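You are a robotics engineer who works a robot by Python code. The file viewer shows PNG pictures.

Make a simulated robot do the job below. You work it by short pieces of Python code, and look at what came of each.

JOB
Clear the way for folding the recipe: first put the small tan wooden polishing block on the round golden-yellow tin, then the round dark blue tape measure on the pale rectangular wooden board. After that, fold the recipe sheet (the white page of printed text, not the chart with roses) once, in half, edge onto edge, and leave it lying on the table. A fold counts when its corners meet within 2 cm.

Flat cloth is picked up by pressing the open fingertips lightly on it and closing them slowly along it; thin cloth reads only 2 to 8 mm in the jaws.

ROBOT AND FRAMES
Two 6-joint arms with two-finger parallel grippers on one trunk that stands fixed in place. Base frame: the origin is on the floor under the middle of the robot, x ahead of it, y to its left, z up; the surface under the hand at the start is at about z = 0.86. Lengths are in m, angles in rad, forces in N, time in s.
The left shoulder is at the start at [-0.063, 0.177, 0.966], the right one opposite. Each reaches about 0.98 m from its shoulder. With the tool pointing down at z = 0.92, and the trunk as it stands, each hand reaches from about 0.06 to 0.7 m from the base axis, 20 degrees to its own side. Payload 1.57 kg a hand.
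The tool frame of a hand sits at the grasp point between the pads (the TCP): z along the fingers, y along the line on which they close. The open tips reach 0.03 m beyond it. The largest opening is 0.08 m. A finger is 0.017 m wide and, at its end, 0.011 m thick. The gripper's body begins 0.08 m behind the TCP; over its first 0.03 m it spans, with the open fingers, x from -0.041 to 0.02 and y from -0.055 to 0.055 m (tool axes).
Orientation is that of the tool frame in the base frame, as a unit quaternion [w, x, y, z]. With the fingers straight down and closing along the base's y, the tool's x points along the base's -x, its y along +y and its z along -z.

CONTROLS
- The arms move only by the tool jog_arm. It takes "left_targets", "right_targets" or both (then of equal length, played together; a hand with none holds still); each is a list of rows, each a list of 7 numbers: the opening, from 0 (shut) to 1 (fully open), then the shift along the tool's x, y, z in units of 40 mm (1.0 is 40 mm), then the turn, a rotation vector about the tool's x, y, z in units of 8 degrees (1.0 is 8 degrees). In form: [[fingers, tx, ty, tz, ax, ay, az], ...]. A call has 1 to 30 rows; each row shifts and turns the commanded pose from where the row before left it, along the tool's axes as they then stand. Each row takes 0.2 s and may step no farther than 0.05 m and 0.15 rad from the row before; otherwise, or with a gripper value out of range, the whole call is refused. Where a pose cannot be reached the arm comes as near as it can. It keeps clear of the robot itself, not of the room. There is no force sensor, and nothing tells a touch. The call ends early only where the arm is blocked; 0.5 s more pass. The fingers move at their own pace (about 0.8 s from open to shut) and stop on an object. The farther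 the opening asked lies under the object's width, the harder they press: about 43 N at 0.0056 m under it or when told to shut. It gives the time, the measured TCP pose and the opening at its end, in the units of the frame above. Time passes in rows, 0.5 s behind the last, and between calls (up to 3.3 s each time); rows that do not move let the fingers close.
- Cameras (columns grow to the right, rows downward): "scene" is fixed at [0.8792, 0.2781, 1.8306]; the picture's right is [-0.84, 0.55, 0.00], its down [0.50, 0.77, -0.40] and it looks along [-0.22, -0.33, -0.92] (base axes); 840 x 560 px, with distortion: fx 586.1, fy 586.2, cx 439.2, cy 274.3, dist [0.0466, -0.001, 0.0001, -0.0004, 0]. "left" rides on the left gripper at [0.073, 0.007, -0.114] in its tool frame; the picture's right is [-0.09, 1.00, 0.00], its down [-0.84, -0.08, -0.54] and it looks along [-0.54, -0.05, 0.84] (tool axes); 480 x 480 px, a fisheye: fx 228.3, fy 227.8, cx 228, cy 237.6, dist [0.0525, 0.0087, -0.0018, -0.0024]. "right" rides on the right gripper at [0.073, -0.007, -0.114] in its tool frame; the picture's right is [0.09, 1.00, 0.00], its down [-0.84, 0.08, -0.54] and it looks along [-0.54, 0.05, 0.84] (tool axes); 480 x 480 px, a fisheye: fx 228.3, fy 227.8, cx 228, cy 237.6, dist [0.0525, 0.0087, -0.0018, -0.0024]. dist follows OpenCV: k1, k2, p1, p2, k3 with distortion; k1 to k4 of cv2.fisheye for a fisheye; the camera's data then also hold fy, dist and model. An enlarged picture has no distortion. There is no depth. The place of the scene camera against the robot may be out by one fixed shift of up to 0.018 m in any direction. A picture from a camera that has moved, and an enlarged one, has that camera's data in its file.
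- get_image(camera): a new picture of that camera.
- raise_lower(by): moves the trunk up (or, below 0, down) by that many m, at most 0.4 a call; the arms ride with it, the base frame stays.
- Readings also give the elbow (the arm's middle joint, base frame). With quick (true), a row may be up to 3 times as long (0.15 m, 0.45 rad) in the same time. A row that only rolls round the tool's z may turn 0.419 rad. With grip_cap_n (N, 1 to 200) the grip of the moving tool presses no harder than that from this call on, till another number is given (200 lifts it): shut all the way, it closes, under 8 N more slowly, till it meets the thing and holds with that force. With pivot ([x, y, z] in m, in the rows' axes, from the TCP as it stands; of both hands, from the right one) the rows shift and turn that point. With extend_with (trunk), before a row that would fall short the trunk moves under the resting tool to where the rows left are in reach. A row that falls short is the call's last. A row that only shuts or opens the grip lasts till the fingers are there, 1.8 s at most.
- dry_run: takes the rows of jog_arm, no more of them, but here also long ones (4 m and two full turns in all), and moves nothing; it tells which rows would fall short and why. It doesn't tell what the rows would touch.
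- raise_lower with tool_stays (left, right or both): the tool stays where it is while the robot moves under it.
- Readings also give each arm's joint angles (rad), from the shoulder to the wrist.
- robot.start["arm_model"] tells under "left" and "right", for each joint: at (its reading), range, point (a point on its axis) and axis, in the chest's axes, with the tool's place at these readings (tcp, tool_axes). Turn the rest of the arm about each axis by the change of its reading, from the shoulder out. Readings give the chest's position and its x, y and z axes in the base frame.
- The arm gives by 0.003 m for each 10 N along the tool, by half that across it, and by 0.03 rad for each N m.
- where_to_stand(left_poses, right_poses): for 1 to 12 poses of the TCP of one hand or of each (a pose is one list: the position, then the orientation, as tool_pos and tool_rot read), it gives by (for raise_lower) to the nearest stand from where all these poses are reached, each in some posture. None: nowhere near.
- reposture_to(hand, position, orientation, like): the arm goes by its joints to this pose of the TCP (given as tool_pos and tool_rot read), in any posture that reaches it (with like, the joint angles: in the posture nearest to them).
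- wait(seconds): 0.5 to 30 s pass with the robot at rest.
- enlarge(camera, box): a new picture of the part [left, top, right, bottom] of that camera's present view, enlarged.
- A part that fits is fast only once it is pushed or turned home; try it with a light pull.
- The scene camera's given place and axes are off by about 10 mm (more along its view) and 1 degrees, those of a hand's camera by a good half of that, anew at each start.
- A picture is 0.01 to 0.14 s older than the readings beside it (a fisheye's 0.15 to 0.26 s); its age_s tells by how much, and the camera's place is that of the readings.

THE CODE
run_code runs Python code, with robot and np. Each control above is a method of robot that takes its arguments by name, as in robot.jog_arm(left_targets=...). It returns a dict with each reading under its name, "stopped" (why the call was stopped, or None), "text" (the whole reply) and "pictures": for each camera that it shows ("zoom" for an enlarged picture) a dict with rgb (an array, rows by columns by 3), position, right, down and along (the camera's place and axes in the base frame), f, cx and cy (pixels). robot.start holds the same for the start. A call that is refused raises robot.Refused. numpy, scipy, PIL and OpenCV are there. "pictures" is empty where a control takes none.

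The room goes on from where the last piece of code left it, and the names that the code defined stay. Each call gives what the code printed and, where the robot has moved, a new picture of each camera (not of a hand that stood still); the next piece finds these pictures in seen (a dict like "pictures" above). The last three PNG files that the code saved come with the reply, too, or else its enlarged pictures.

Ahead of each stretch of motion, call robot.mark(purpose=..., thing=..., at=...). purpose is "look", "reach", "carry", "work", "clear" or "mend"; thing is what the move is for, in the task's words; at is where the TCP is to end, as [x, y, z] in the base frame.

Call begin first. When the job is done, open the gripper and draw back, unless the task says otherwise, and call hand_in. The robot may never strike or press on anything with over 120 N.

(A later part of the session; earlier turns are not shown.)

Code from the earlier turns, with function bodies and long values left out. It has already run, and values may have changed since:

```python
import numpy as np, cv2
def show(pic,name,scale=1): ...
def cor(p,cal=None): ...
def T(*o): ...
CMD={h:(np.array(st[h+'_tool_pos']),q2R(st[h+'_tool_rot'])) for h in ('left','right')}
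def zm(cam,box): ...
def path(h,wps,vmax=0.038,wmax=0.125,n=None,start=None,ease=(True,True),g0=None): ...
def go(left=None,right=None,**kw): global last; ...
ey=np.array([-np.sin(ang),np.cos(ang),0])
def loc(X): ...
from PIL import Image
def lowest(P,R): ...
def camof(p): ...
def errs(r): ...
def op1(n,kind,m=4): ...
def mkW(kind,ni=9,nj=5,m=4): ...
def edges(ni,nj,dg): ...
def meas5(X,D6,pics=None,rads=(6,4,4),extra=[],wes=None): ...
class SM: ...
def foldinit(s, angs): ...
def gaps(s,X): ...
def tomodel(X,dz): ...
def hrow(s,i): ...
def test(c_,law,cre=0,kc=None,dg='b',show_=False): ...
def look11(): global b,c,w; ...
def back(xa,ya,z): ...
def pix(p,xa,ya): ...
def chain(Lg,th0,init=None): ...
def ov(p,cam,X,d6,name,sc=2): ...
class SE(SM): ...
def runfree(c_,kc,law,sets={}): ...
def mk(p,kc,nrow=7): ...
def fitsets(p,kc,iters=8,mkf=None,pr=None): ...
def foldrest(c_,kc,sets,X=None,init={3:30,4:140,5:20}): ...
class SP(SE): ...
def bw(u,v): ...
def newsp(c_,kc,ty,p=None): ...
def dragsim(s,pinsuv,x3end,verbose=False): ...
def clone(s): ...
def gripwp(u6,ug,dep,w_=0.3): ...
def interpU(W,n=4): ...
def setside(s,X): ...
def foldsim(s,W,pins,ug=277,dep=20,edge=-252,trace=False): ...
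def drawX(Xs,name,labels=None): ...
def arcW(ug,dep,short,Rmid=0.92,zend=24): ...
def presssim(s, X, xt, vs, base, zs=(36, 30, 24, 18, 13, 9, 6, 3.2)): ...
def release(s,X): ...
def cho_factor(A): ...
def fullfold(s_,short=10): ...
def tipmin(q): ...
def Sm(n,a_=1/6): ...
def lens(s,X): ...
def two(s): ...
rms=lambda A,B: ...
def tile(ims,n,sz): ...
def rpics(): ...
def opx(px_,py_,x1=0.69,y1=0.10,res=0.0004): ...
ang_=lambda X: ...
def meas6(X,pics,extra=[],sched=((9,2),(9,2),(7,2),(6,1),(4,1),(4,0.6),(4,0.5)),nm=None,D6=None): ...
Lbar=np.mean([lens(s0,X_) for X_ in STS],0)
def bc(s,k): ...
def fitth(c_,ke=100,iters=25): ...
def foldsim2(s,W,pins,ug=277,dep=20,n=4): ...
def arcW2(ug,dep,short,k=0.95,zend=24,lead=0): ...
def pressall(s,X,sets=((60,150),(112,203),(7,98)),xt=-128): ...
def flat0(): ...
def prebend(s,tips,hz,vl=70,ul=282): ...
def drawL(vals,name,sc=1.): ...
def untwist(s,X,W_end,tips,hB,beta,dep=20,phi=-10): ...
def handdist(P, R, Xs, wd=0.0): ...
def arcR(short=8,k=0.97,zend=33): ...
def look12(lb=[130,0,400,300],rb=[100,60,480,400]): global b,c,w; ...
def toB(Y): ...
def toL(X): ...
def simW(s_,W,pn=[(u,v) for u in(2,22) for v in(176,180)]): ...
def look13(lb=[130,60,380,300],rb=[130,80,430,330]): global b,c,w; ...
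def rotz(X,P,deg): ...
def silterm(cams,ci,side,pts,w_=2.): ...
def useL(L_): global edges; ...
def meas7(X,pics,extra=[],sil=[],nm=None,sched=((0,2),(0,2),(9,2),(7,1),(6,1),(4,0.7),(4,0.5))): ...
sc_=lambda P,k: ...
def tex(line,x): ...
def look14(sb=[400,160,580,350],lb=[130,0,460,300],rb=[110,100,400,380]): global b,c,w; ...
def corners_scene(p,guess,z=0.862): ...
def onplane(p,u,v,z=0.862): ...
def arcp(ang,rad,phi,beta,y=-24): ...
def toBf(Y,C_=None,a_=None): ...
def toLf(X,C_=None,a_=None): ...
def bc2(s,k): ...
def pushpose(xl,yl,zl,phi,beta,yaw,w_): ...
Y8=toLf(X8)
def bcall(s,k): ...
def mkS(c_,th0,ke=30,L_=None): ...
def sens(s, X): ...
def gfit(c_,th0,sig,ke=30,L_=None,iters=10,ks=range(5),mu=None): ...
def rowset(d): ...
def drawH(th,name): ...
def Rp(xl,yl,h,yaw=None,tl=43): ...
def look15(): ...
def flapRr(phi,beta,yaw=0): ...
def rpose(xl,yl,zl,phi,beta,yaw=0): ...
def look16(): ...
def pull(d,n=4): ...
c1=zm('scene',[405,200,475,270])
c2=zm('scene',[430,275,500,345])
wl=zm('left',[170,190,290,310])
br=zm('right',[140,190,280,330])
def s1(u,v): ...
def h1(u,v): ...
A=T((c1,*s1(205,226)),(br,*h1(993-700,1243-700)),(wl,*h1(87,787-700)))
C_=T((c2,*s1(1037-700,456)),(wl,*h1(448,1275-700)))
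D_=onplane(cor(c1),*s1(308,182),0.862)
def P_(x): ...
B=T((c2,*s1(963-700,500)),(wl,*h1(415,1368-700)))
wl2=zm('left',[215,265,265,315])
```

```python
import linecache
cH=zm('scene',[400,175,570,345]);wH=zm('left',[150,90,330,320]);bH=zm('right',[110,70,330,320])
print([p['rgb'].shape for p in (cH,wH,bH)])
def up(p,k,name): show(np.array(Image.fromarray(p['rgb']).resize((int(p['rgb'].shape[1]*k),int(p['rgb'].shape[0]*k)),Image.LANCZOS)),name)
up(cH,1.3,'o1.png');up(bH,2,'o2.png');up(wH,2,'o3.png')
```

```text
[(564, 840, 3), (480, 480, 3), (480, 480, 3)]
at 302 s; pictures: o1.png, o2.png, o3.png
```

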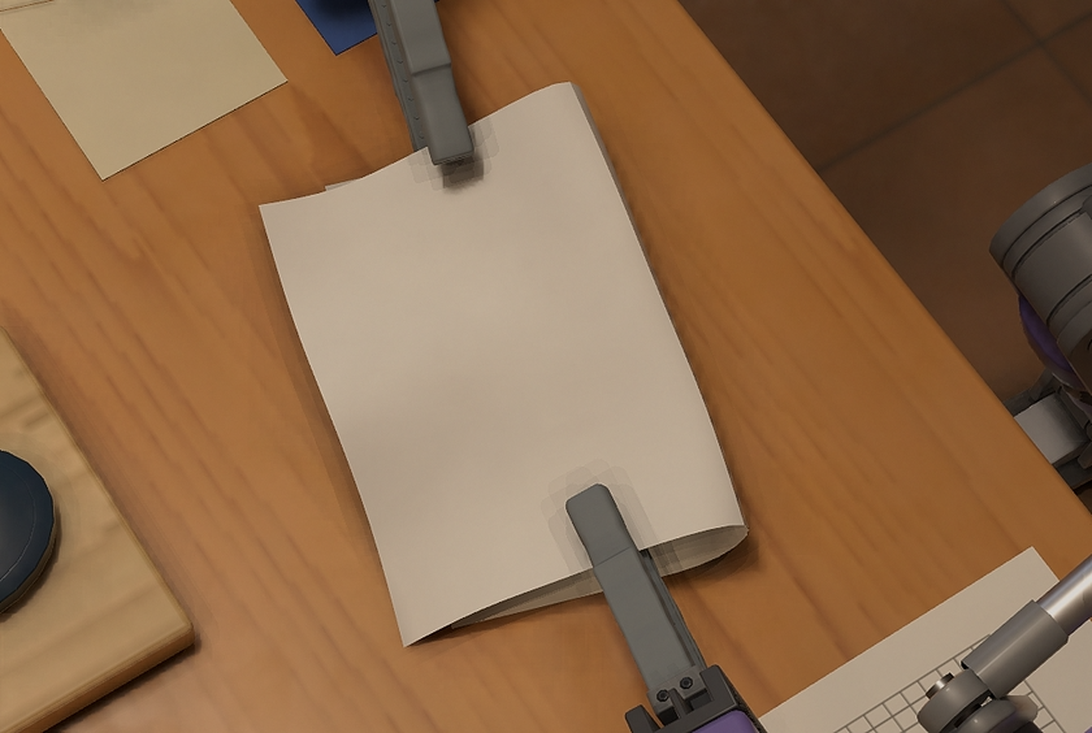

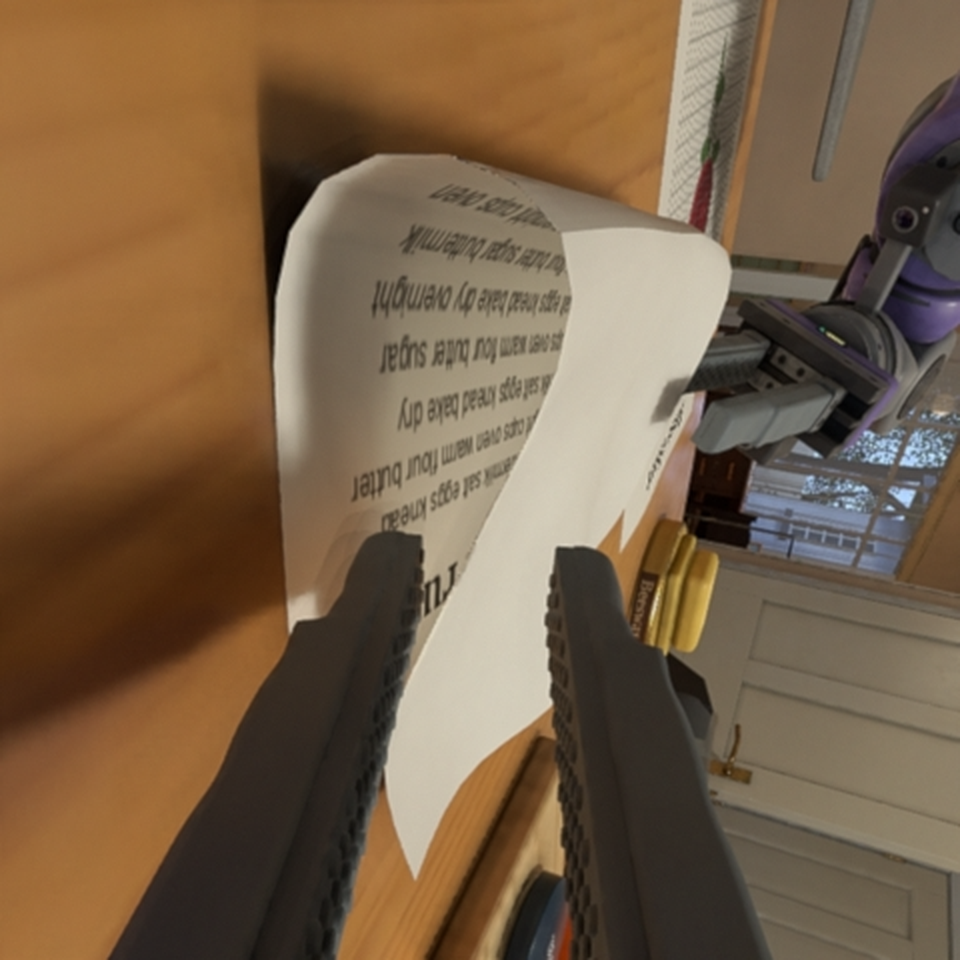

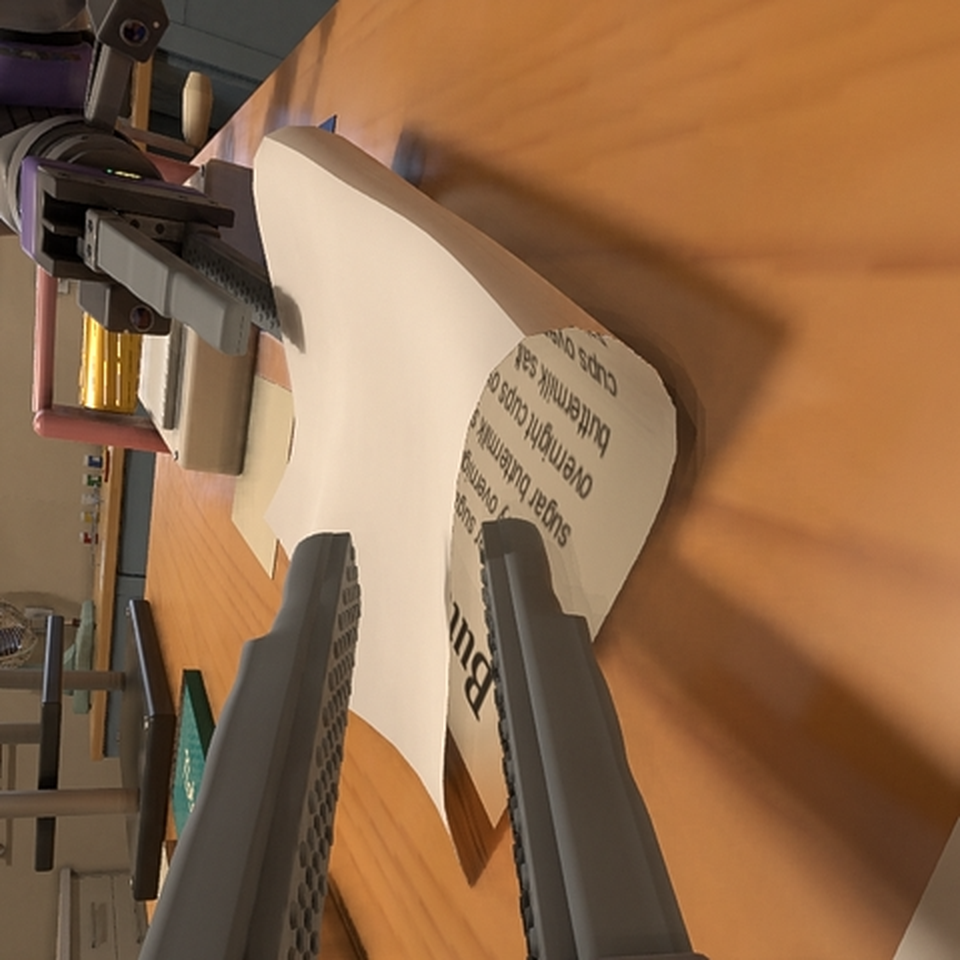

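```python
picsH=[cH,bH,wH];useL(Lbar)
exH=[(0,np.array([[297,210.],[0,210.],[0,0.],[297,0.]]),sc_([[260,206],[326,186],[452,628],[405,646]],1.3),2.),(1,np.array([[297,210.]]),sc_([[415,880]],2),1.),(2,np.array([[297,210.],[0,0.],[297,0.]]),sc_([[266,520],[497,825],[473,884]],2),1.)]
silH=[(0,'R',sc_([[300,197],[360,180],[410,153],[500,110],[555,84]],1.3),1.),(0,'N',sc_([[280,280],[305,355],[345,450],[372,530],[390,595]],1.3),1.),(0,'L',sc_([[440,628],[500,602],[590,567],[660,542],[720,527],[742,526],[746,537],[720,557],[670,575],[590,594],[500,616]],1.3),0.7),
 (1,'R',sc_([[288,620],[280,500],[274,350],[288,235],[322,180],[378,153],[455,156],[520,183],[561,232],[570,310],[550,400],[505,490],[450,595],[410,680],[387,790],[398,835]],2),1.),(1,'N',sc_([[440,820],[485,760],[545,715]],2),1.),
 (2,'L',sc_([[595,640],[650,540],[675,460],[675,400],[640,355],[580,326],[525,336],[485,385],[460,470],[448,560],[448,700],[442,800],[458,850]],2),1.),(2,'N',sc_([[350,708],[400,750],[435,800]],2),1.),(2,'R',sc_([[254,170],[262,240],[280,330],[295,410],[288,470]],2),0.7)]
Yg=Y8.copy().reshape(9,5,3)
Yg[:4,:,0]+=np.linspace(-25,-12,5)[None,:];Yg[4,:,0]+=np.linspace(-12,-2,5);Yg[5,:,2]=[46,44,42,42,46];Yg[6,:,2]=[32,30,30,30,32];Yg[7,:,2]=20;Yg[8,:,2]=[2,5,15,20,21]
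X9,D6i,M=meas7(toBf(Yg.reshape(-1,3)),picsH,exH,silH,sched=((0,2),(0,2),(0,1),(0,1),(6,1),(4,1)));useL(None)
Y9=toLf(X9);print(Y9[:,2].reshape(9,5).round(0));print(Y9.reshape(9,5,3)[:,[0,2,4]].reshape(9,9).round(0));print(ang_(X9));print('B-C',(Y9[40]-Y9[0]).round(0),'A-D',(Y9[44]-Y9[4]).round(0))
ov(cH,camof(cH),X9,D6i[0],'o1.png',1.2);ov(bH,camof(bH),X9,D6i[1],'o2.png',1.5);ov(wH,camof(wH),X9,D6i[2],'o3.png',1.5)
```

```text
[69, 18] [3.1 0.7 0.3 0.  1.2 1.2 0.6 0.7 2.  0.1 0.8 0.3 0.3 6.3 0.1 0.3 3.1]
[[ 1.  7.  1.  1.  1.]
 [ 2.  2.  1.  2.  2.]
 [ 2.  4.  2.  2.  1.]
 [ 7.  7.  7.  8. 10.]
 [42. 41. 43. 45. 48.]
 [42. 43. 34. 42. 41.]
 [30. 23. 32. 25. 27.]
 [20. 13. 37. 20. 15.]
 [ 1.  5. 33. 16. 23.]]
[[ -25.    1.    1.  -25. -103.    1.  -25. -207.    1.]
 [ -61.    1.    2.  -61. -103.    1.  -62. -208.    2.]
 [ -98.    1.    2.  -98. -103.    2.  -98. -208.    1.]
 [-135.    1.    7. -135. -104.    7. -135. -209.   10.]
 [-143.    1.   42. -141. -103.   43. -133. -207.   48.]
 [-107.    1.   42. -107. -100.   34.  -97. -203.   41.]
 [ -72.    1.   30.  -70.  -98.   32.  -63. -200.   27.]
 [ -36.    2.   20.  -33.  -95.   37.  -28. -197.   15.]
 [  -4.    4.    1.    3.  -92.   33.    7. -193.   23.]]
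 v1[ 6  3  0 -2] v2[ 5  4  8 10] v3[73 68 72 71] v4[105  97 110  92] v5[21 17 -1 15] v6[-18  14 -33 -15] v7[ 15  20  -3 -12] other 51
B-C [20.  3.  0.] A-D [32. 14. 22.]
at 302 s; pictures: o1.png, o2.png, o3.png
```

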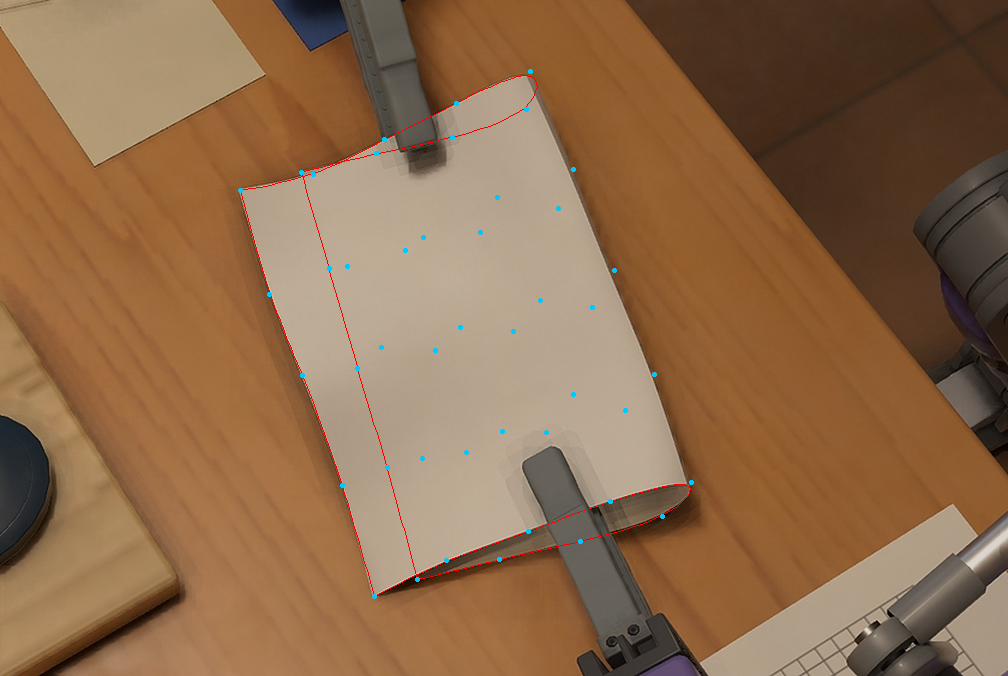

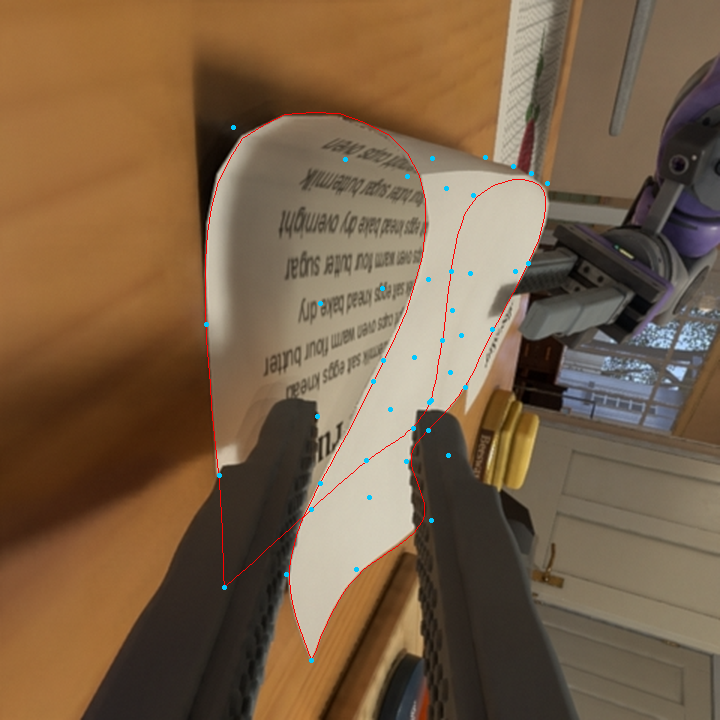

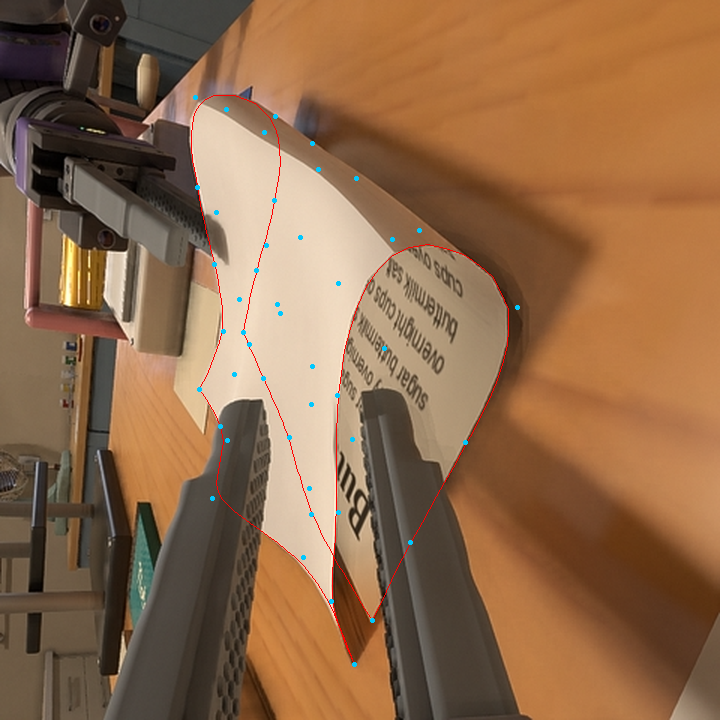

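```python
for h in CMD: print(h,tipmin((CMD[h][0],CMD[h][1],0.44)))
robot.mark(purpose='mend',thing='recipe sheet',at=[float(v) for v in CMD['right'][0]])
r=go(left=[(CMD['left'][0],CMD['left'][1],g) for g in (0.37,0.44)],right=[(CMD['right'][0],CMD['right'][1],g) for g in (0.37,0.44)]);errs(r)
look16()
```

```text
left 0.8673383932451304
right 0.8654825417593899
left [0.611  0.0494 0.9049] err mm [ 0.2  0.6 -0.2] rot deg [-0.15 -0.15  0.06] w 0.035
right [ 0.5585 -0.1737  0.9033] err mm [-0.5  0.5  0.1] rot deg [0.34 0.23 0.02] w 0.0351
stopped: None clock 302.6 chest [-0.0921, -0.0008, 0.9697]
left [ 0.2  0.6 -0.2] [-2.6 -2.6  1.1] 0.035
right [-0.5  0.5  0.1] [5.9 4.  0.3] 0.0351
at 303 s; pictures: scene, right, left, w.png
```

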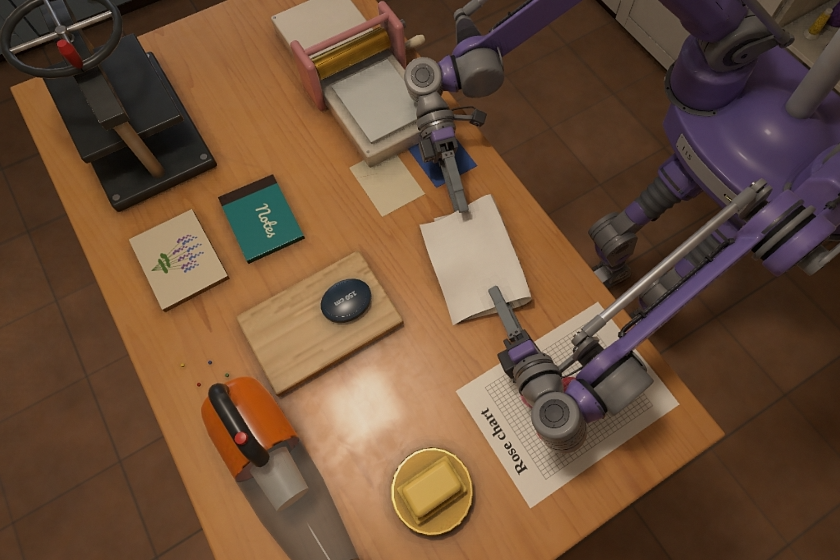

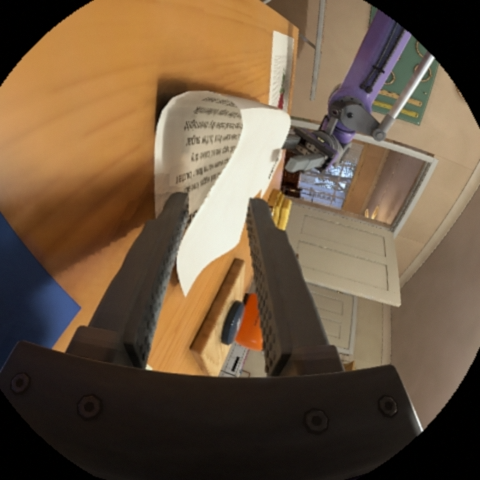

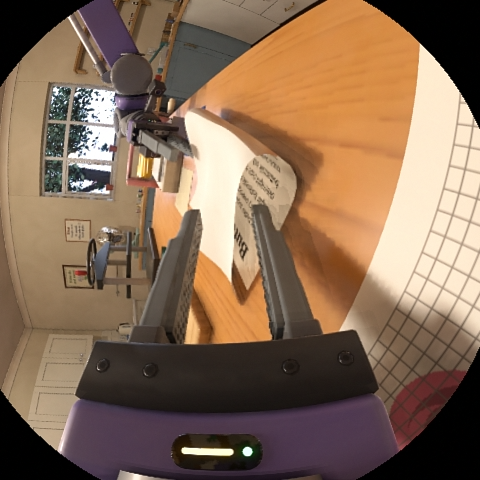

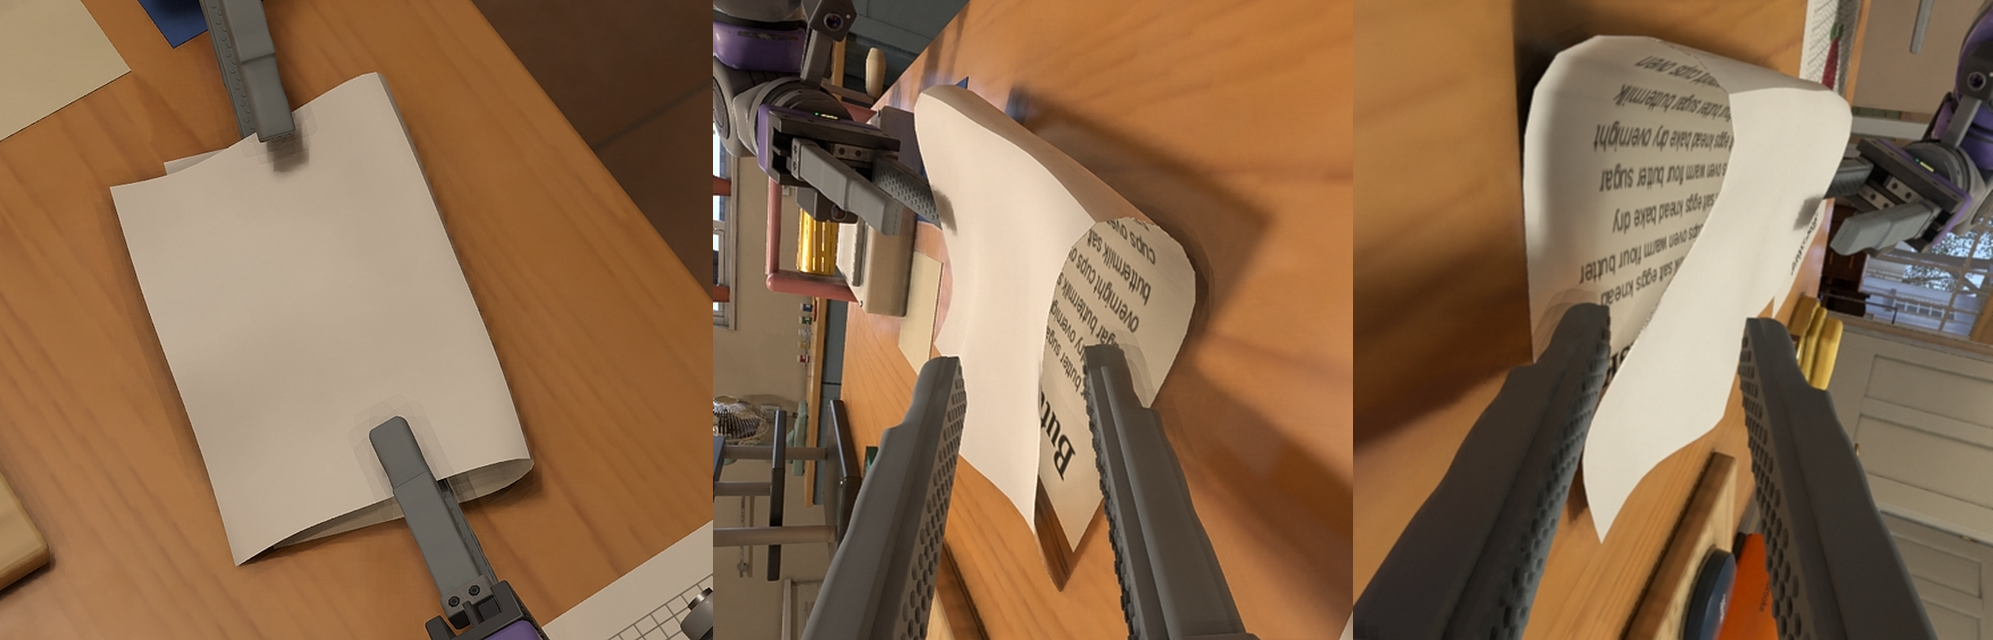

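```python
cH=zm('scene',[400,175,570,345]);wH=zm('left',[150,90,330,320]);bH=zm('right',[110,70,330,320])
up(cH,1.3,'o1.png');up(bH,2,'o2.png');up(wH,2,'o3.png')
```

```text
at 303 s; pictures: o1.png, o2.png, o3.png
```

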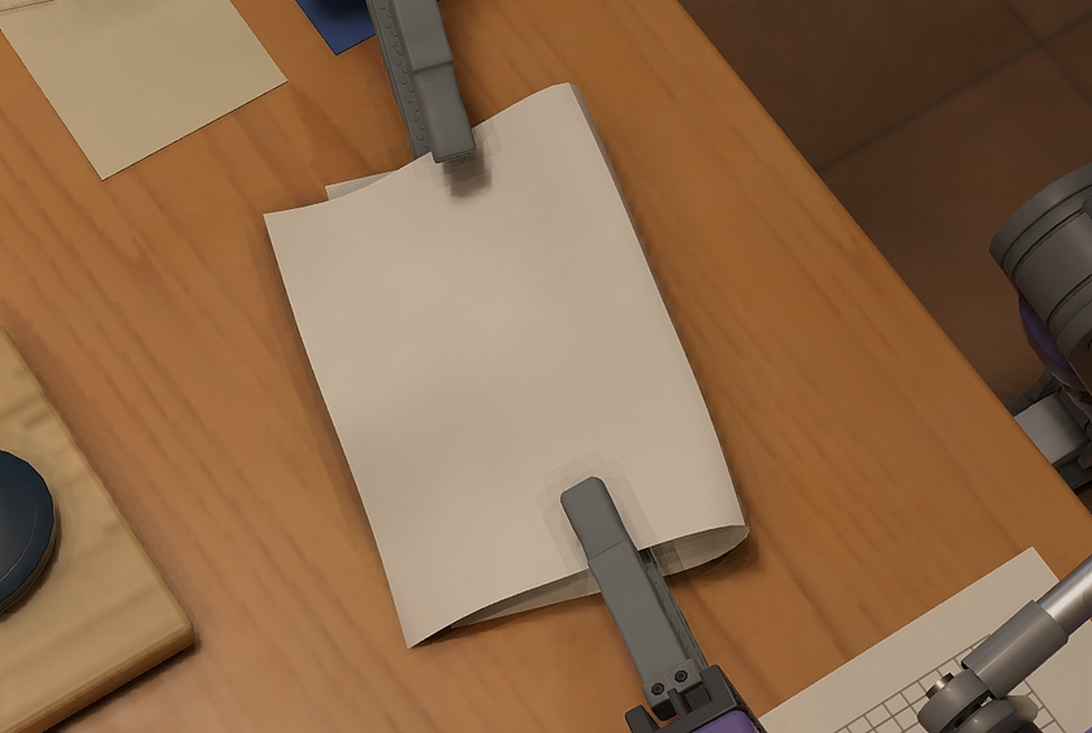

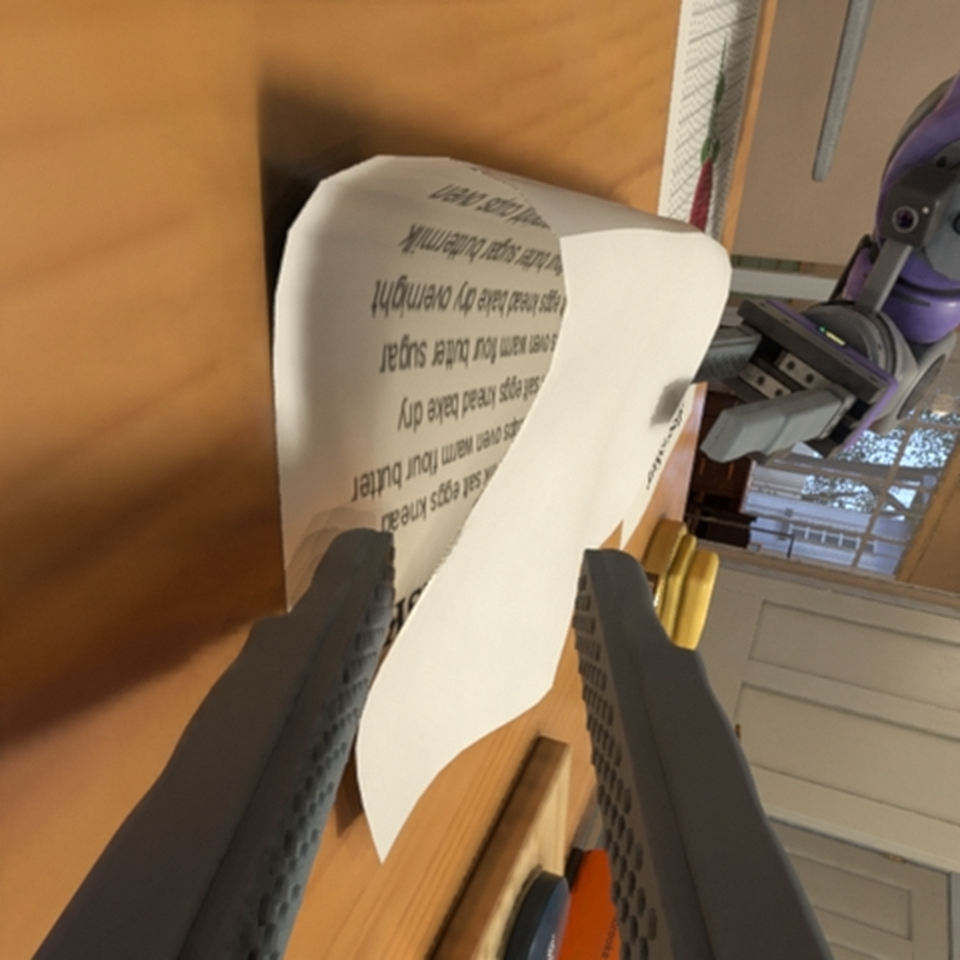

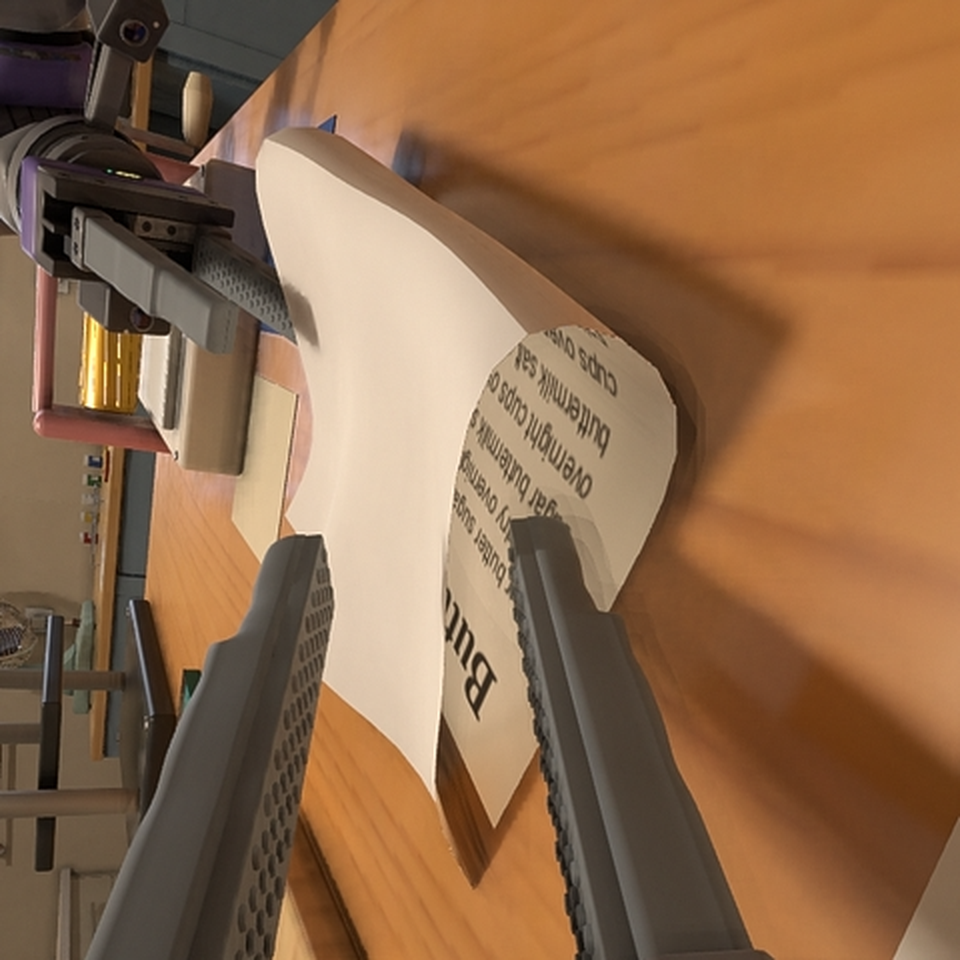

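```python
picsH=[cH,bH,wH];useL(Lbar)
exH=[(0,np.array([[297,210.],[0,210.],[0,0.],[297,0.]]),sc_([[264,214],[326,186],[452,628],[408,648]],1.3),2.),(1,np.array([[297,210.],[0,0.]]),sc_([[383,862],[622,553]],2),1.),(2,np.array([[297,210.],[0,0.],[297,0.]]),sc_([[286,516],[495,829],[475,887]],2),1.)]
silH=[(0,'R',sc_([[300,207],[360,188],[415,160],[500,112],[555,85]],1.3),1.),(0,'N',sc_([[282,280],[305,355],[345,450],[372,530],[392,595]],1.3),1.),(0,'L',sc_([[440,628],[500,600],[585,569],[660,542],[720,527],[742,526],[747,537],[720,557],[670,575],[590,594],[500,616]],1.3),0.7),
 (1,'R',sc_([[286,600],[280,500],[274,350],[288,235],[322,180],[378,155],[455,158],[520,186],[560,237],[562,310],[537,400],[485,490],[430,580],[380,665],[357,750],[366,815]],2),1.),(1,'N',sc_([[410,815],[440,775],[485,738],[530,708],[552,688],[572,620]],2),1.),
 (2,'L',sc_([[615,600],[650,540],[675,460],[675,400],[640,355],[580,326],[527,336],[485,385],[458,470],[445,560],[442,700],[436,790],[455,850]],2),1.),(2,'N',sc_([[323,682],[380,730],[420,775]],2),1.),(2,'R',sc_([[256,170],[268,240],[292,330],[310,410],[306,470]],2),0.7)]
X10,D6i,M=meas7(X9,picsH,exH,silH,sched=((0,2),(0,2),(0,1),(0,1),(6,1),(4,1)));useL(None)
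Y10=toLf(X10);print(Y10[:,2].reshape(9,5).round(0));print(Y10.reshape(9,5,3)[:,[0,2,4]].reshape(9,9).round(0));print(ang_(X10));print('B-C',(Y10[40]-Y10[0]).round(0),'A-D',(Y10[44]-Y10[4]).round(0))
ov(bH,camof(bH),X10,D6i[1],'o2.png',1.5);ov(wH,camof(wH),X10,D6i[2],'o3.png',1.5)
```

```text
[7, 22] [ 1.2  2.2  0.3 41.3 37.8  0.4  0.9  1.1  3.7  6.4  0.8  8.   2.5 12.2  0.4  0.3 43.8]
[[12. 10.  9.  8.  3.]
 [ 7.  3.  5.  3.  1.]
 [ 4.  7.  1.  1.  1.]
 [ 9.  9.  7.  7.  9.]
 [45. 43. 43. 44. 47.]
 [45. 47. 38. 40. 38.]
 [34. 34. 25. 18. 20.]
 [25. 15. 31. 11.  8.]
 [ 5.  9. 26.  6. 14.]]
[[ -23.    4.   12.  -24. -102.    9.  -25. -206.    3.]
 [ -60.    2.    7.  -61. -102.    5.  -62. -207.    1.]
 [ -97.    2.    4.  -98. -102.    1.  -99. -208.    1.]
 [-134.    2.    9. -134. -102.    7. -134. -208.    9.]
 [-142.    2.   45. -140. -102.   43. -132. -207.   47.]
 [-107.    1.   45. -106. -100.   38.  -97. -203.   38.]
 [ -72.    2.   34.  -70.  -98.   25.  -64. -201.   20.]
 [ -36.    3.   25.  -34.  -96.   31.  -30. -198.    8.]
 [  -5.    6.    5.    3.  -94.   26.    5. -194.   14.]]
 v1[ 5 12  2 -1] v2[ 3  9 13  9] v3[73 65 72 73] v4[104  94 101  92] v5[24 11 15 21] v6[ -7  10 -43 -17] v7[  3  17  -4 -13] other 47
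B-C [18.  2. -7.] A-D [30. 13. 11.]
at 303 s; pictures: o2.png, o3.png
```

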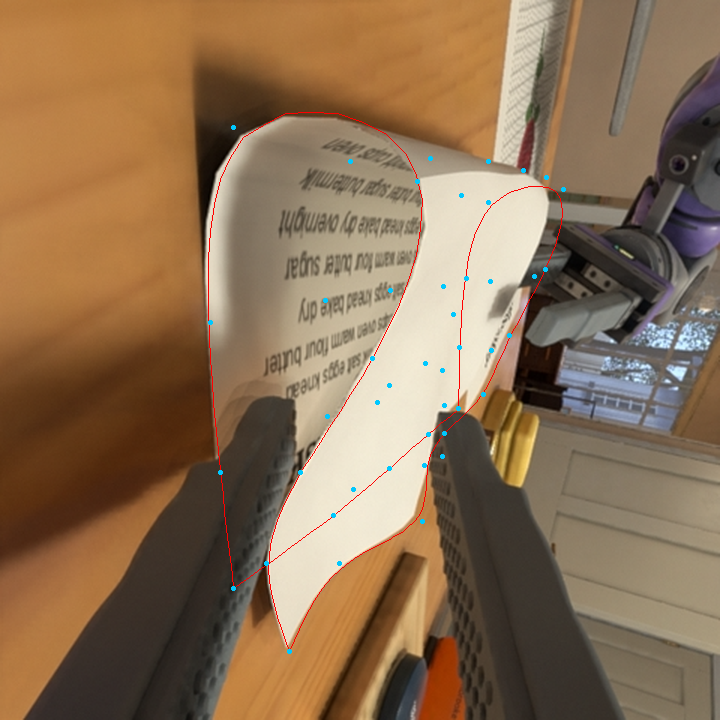

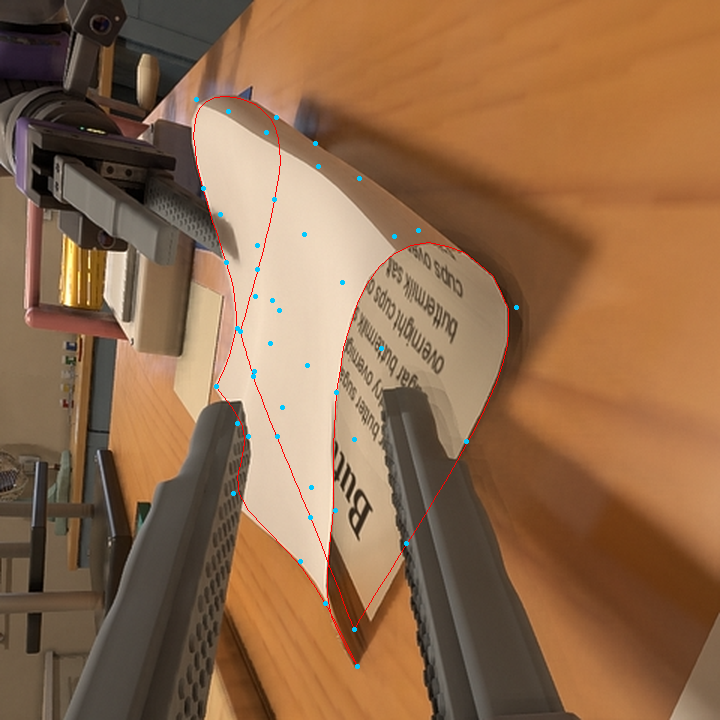

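```python
Pn=CMD['right'][0]-0.028*ey+np.array([0,0,0.004]);print(tipmin((Pn,CMD['right'][1],0.44)),lowest(Pn,CMD['right'][1]))
robot.mark(purpose='clear',thing='recipe sheet',at=[float(v) for v in Pn])
r=go(right=path('right',[(Pn,CMD['right'][1],0.44)],n=7));errs(r)
look16()
```

```text
0.8694825417593899 0.886211613274577
left [0.611  0.0494 0.9049] err mm [ 0.2  0.6 -0.2] rot deg [-0.15 -0.15  0.06] w 0.035
right [ 0.551  -0.2001  0.9075] err mm [0.5 0.7 0.3] rot deg [0.34 0.23 0.02] w 0.0351
stopped: None clock 304.6 chest [-0.0921, -0.0008, 0.9697]
left [ 0.2  0.6 -0.2] [-2.6 -2.6  1.1] 0.035
right [0.5 0.7 0.3] [5.9 4.  0.3] 0.0351
at 305 s; pictures: scene, right, w.png
```

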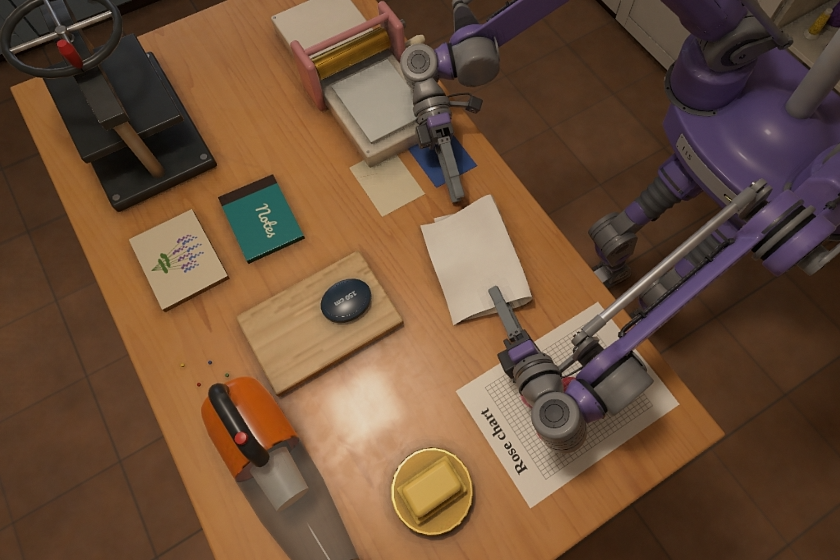

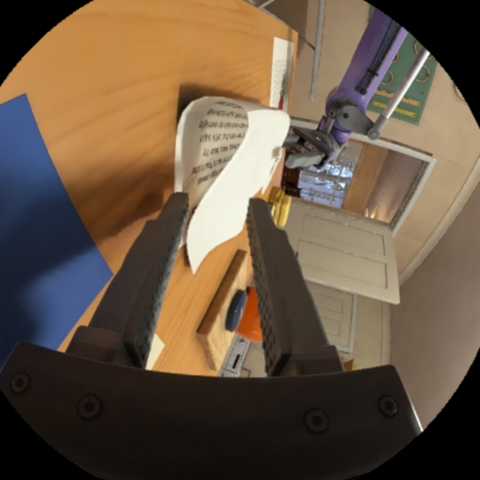

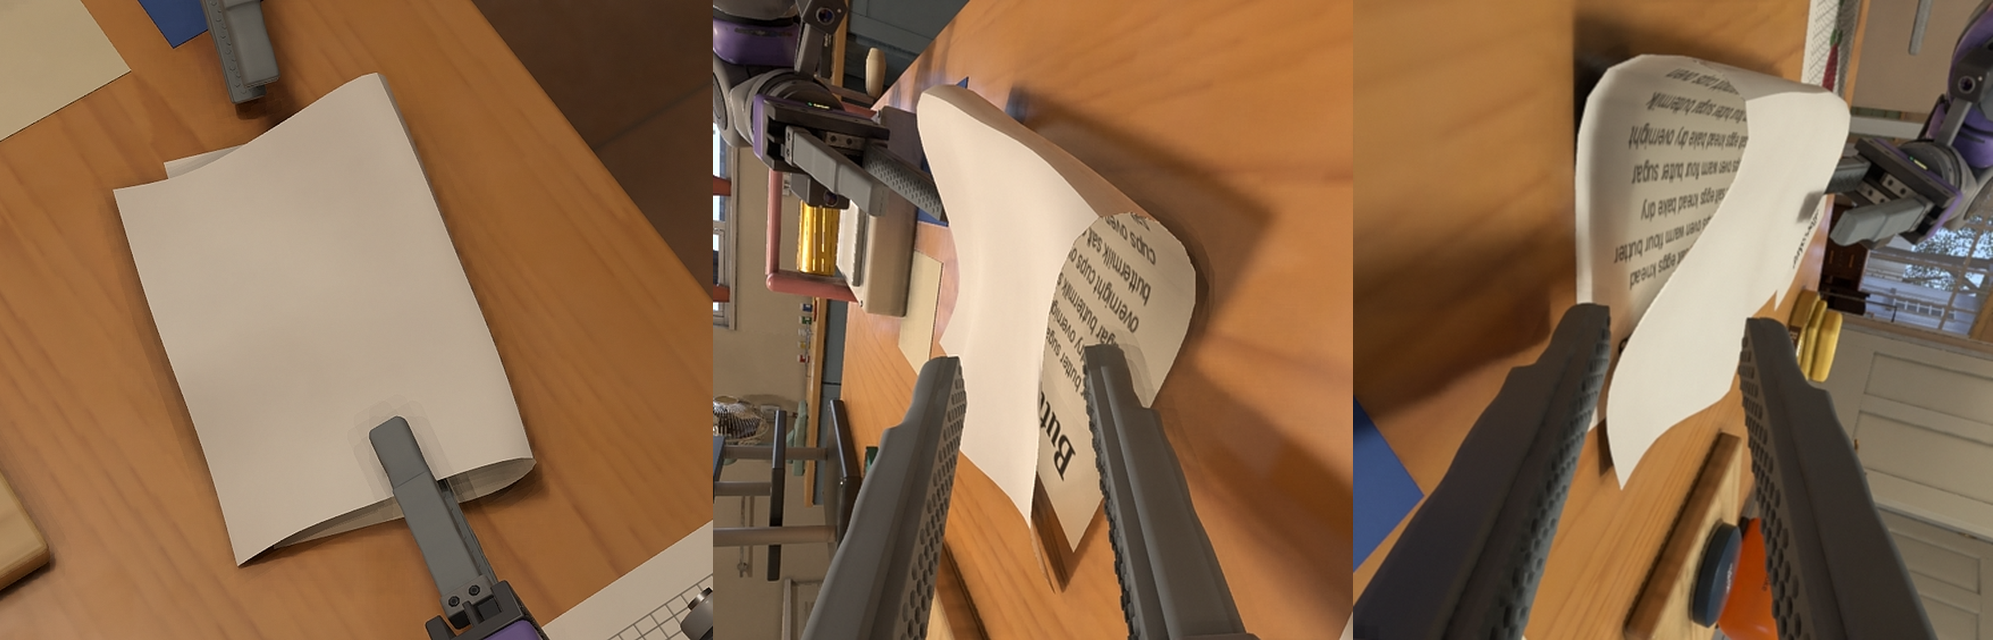

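```python
cH=zm('scene',[400,175,570,345]);wH=zm('left',[150,90,330,320]);bH=zm('right',[130,80,320,300])
up(cH,1.3,'o1.png');up(bH,2,'o2.png');up(wH,2,'o3.png')
```

```text
at 305 s; pictures: o1.png, o2.png, o3.png
```

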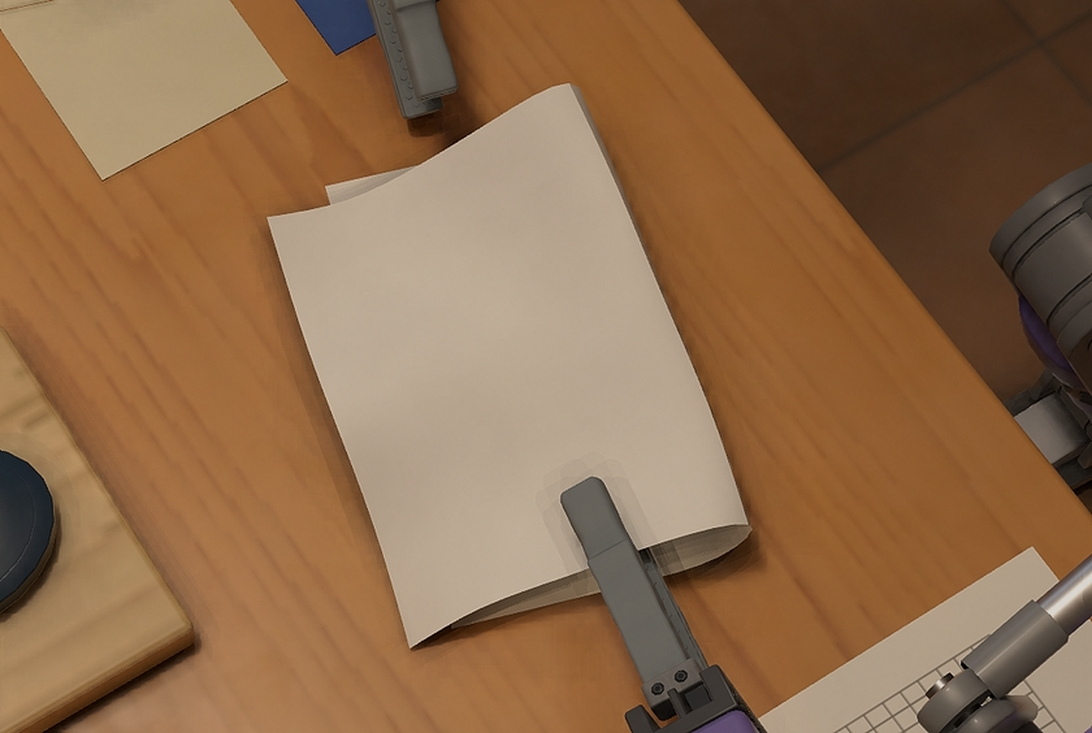

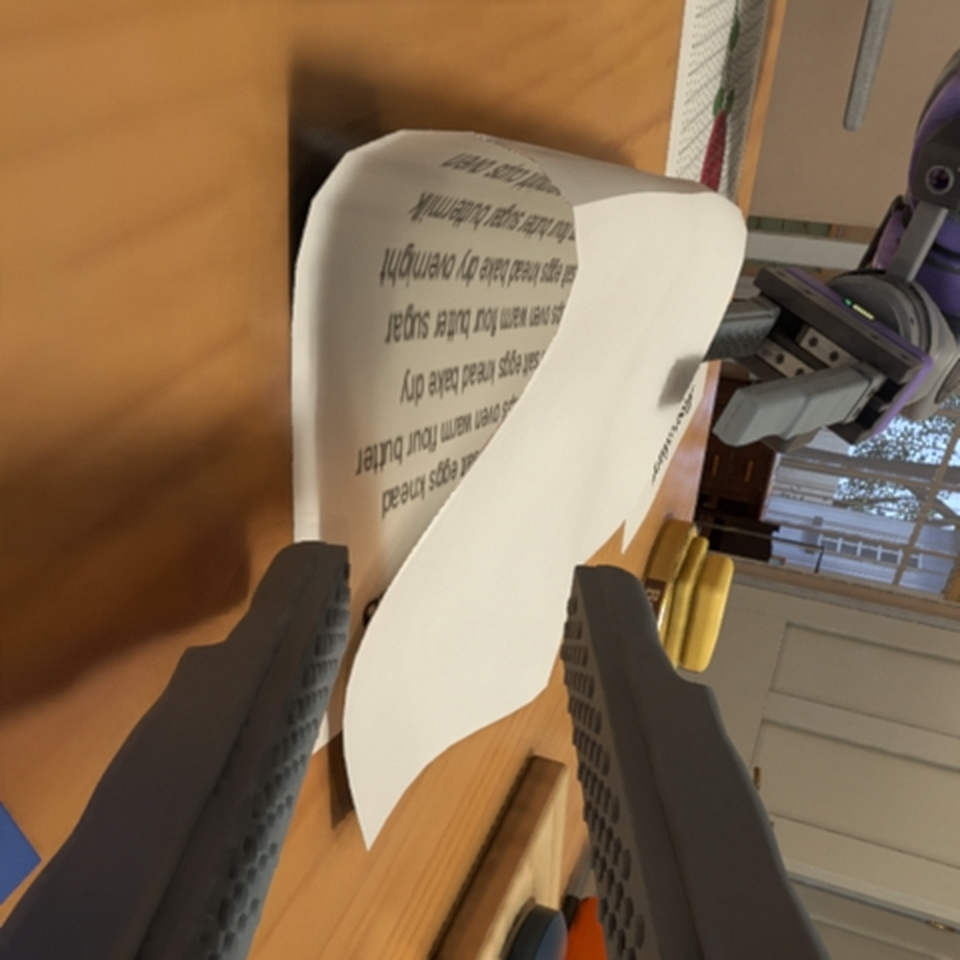

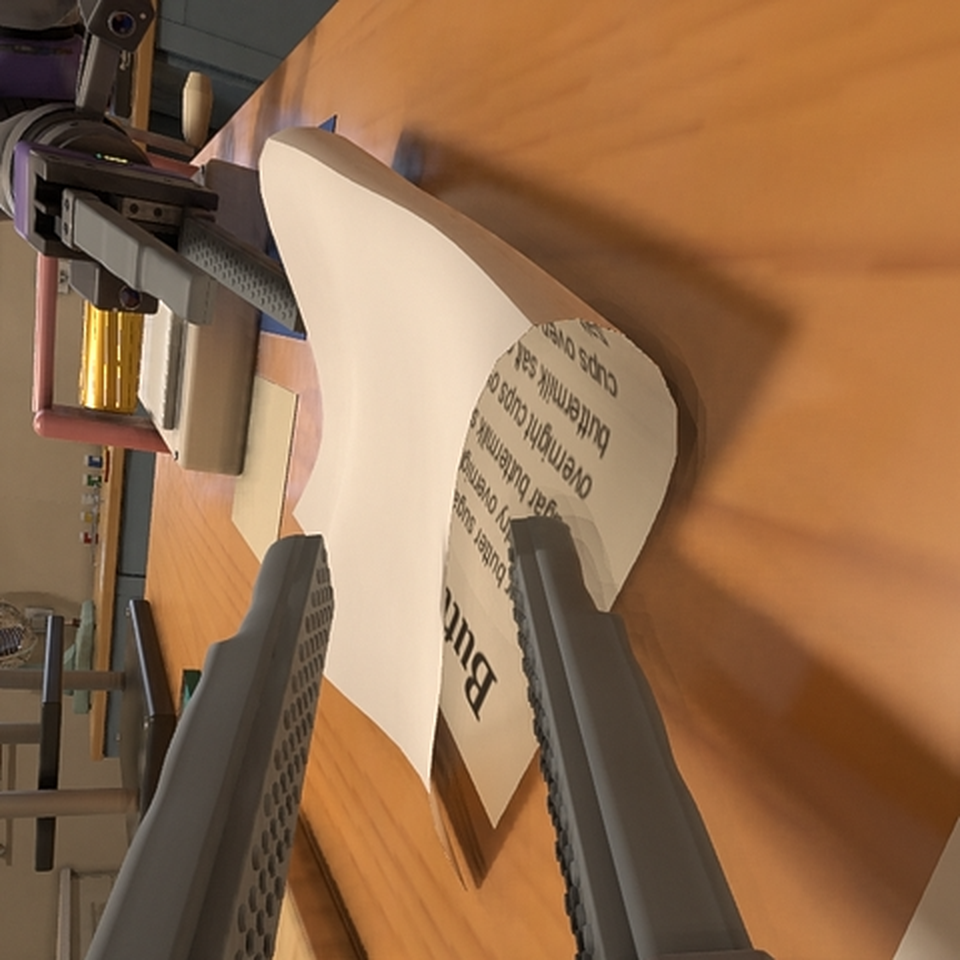

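```python
picsH=[cH,bH,wH];useL(Lbar)
exH=[(0,np.array([[297,210.],[0,210.],[0,0.],[297,0.]]),sc_([[267,217],[326,186],[452,628],[411,648]],1.3),2.),(1,np.array([[297,210.]]),sc_([[368,851]],2),1.),(2,np.array([[297,210.],[0,0.],[297,0.]]),sc_([[294,514],[495,829],[467,891]],2),1.)]
silH=[(0,'R',sc_([[300,211],[360,194],[415,167],[470,133],[520,102],[555,86]],1.3),1.),(0,'N',sc_([[284,280],[307,355],[346,450],[373,530],[394,595]],1.3),1.),(0,'L',sc_([[440,629],[500,600],[585,569],[660,542],[720,526],[744,524],[750,535],[720,557],[670,575],[590,594],[500,616]],1.3),0.7),
 (1,'R',sc_([[294,530],[292,400],[294,280],[312,200],[345,153],[400,130],[470,133],[530,160],[573,207],[574,280],[548,355],[500,425],[445,505],[385,590],[350,665],[343,740],[355,805]],2),1.),(1,'N',sc_([[395,805],[425,768],[470,735],[525,707],[547,686],[562,635],[600,550]],2),1.),
 (2,'L',sc_([[615,600],[650,540],[675,460],[675,400],[640,350],[585,319],[535,325],[488,378],[459,470],[445,560],[440,700],[430,790],[445,850]],2),1.),(2,'N',sc_([[325,676],[380,725],[415,768]],2),1.),(2,'R',sc_([[259,170],[274,240],[305,330],[322,410],[316,470]],2),0.7)]
X11,D6i,M=meas7(X9,picsH,exH,silH,sched=((0,2),(0,2),(0,1),(0,1),(6,1),(4,1)));useL(None)
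Y11=toLf(X11);print(Y11[:,2].reshape(9,5).round(0));print(Y11.reshape(9,5,3)[:,[0,2,4]].reshape(9,9).round(0));print(ang_(X11));print('B-C',(Y11[40]-Y11[0]).round(0),'A-D',(Y11[44]-Y11[4]).round(0))
ov(bH,camof(bH),X11,D6i[1],'o2.png',1.5);ov(wH,camof(wH),X11,D6i[2],'o3.png',1.5)
```

```text
[55, 31] [2.5 1.1 0.6 0.  0.3 0.3 1.9 1.3 2.4 5.8 0.7 1.4 1.3 7.  0.1 0.3 3.8]
[[ 2.  1.  1.  1.  1.]
 [ 2.  1.  1.  1.  2.]
 [ 2.  4.  1.  1.  1.]
 [ 6.  6.  7.  7.  9.]
 [41. 40. 42. 44. 47.]
 [43. 43. 33. 36. 36.]
 [31. 24. 21. 15. 15.]
 [25. 11. 29. 10.  4.]
 [ 5.  6. 27.  6. 10.]]
[[ -24.    1.    2.  -24. -103.    1.  -25. -208.    1.]
 [ -61.    1.    2.  -60. -103.    1.  -61. -208.    2.]
 [ -97.    1.    2.  -97. -103.    1.  -98. -208.    1.]
 [-134.    1.    6. -134. -104.    7. -134. -209.    9.]
 [-145.    1.   41. -141. -103.   42. -131. -207.   47.]
 [-109.    1.   43. -108. -100.   33.  -97. -203.   36.]
 [ -73.    2.   31.  -72.  -98.   21.  -66. -200.   15.]
 [ -37.    2.   25.  -36.  -96.   29.  -31. -197.    4.]
 [  -6.    6.    5.    1.  -93.   27.    4. -194.   10.]]
 v1[-1  3  0 -1] v2[ 4  4  8 10] v3[69 65 70 72] v4[104  97 110  98] v5[22 16  5 16] v6[-21   2 -45 -25] v7[ 13  20  -5 -12] other 45
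B-C [18.  5.  3.] A-D [29. 14. 10.]
at 305 s; pictures: o2.png, o3.png
```

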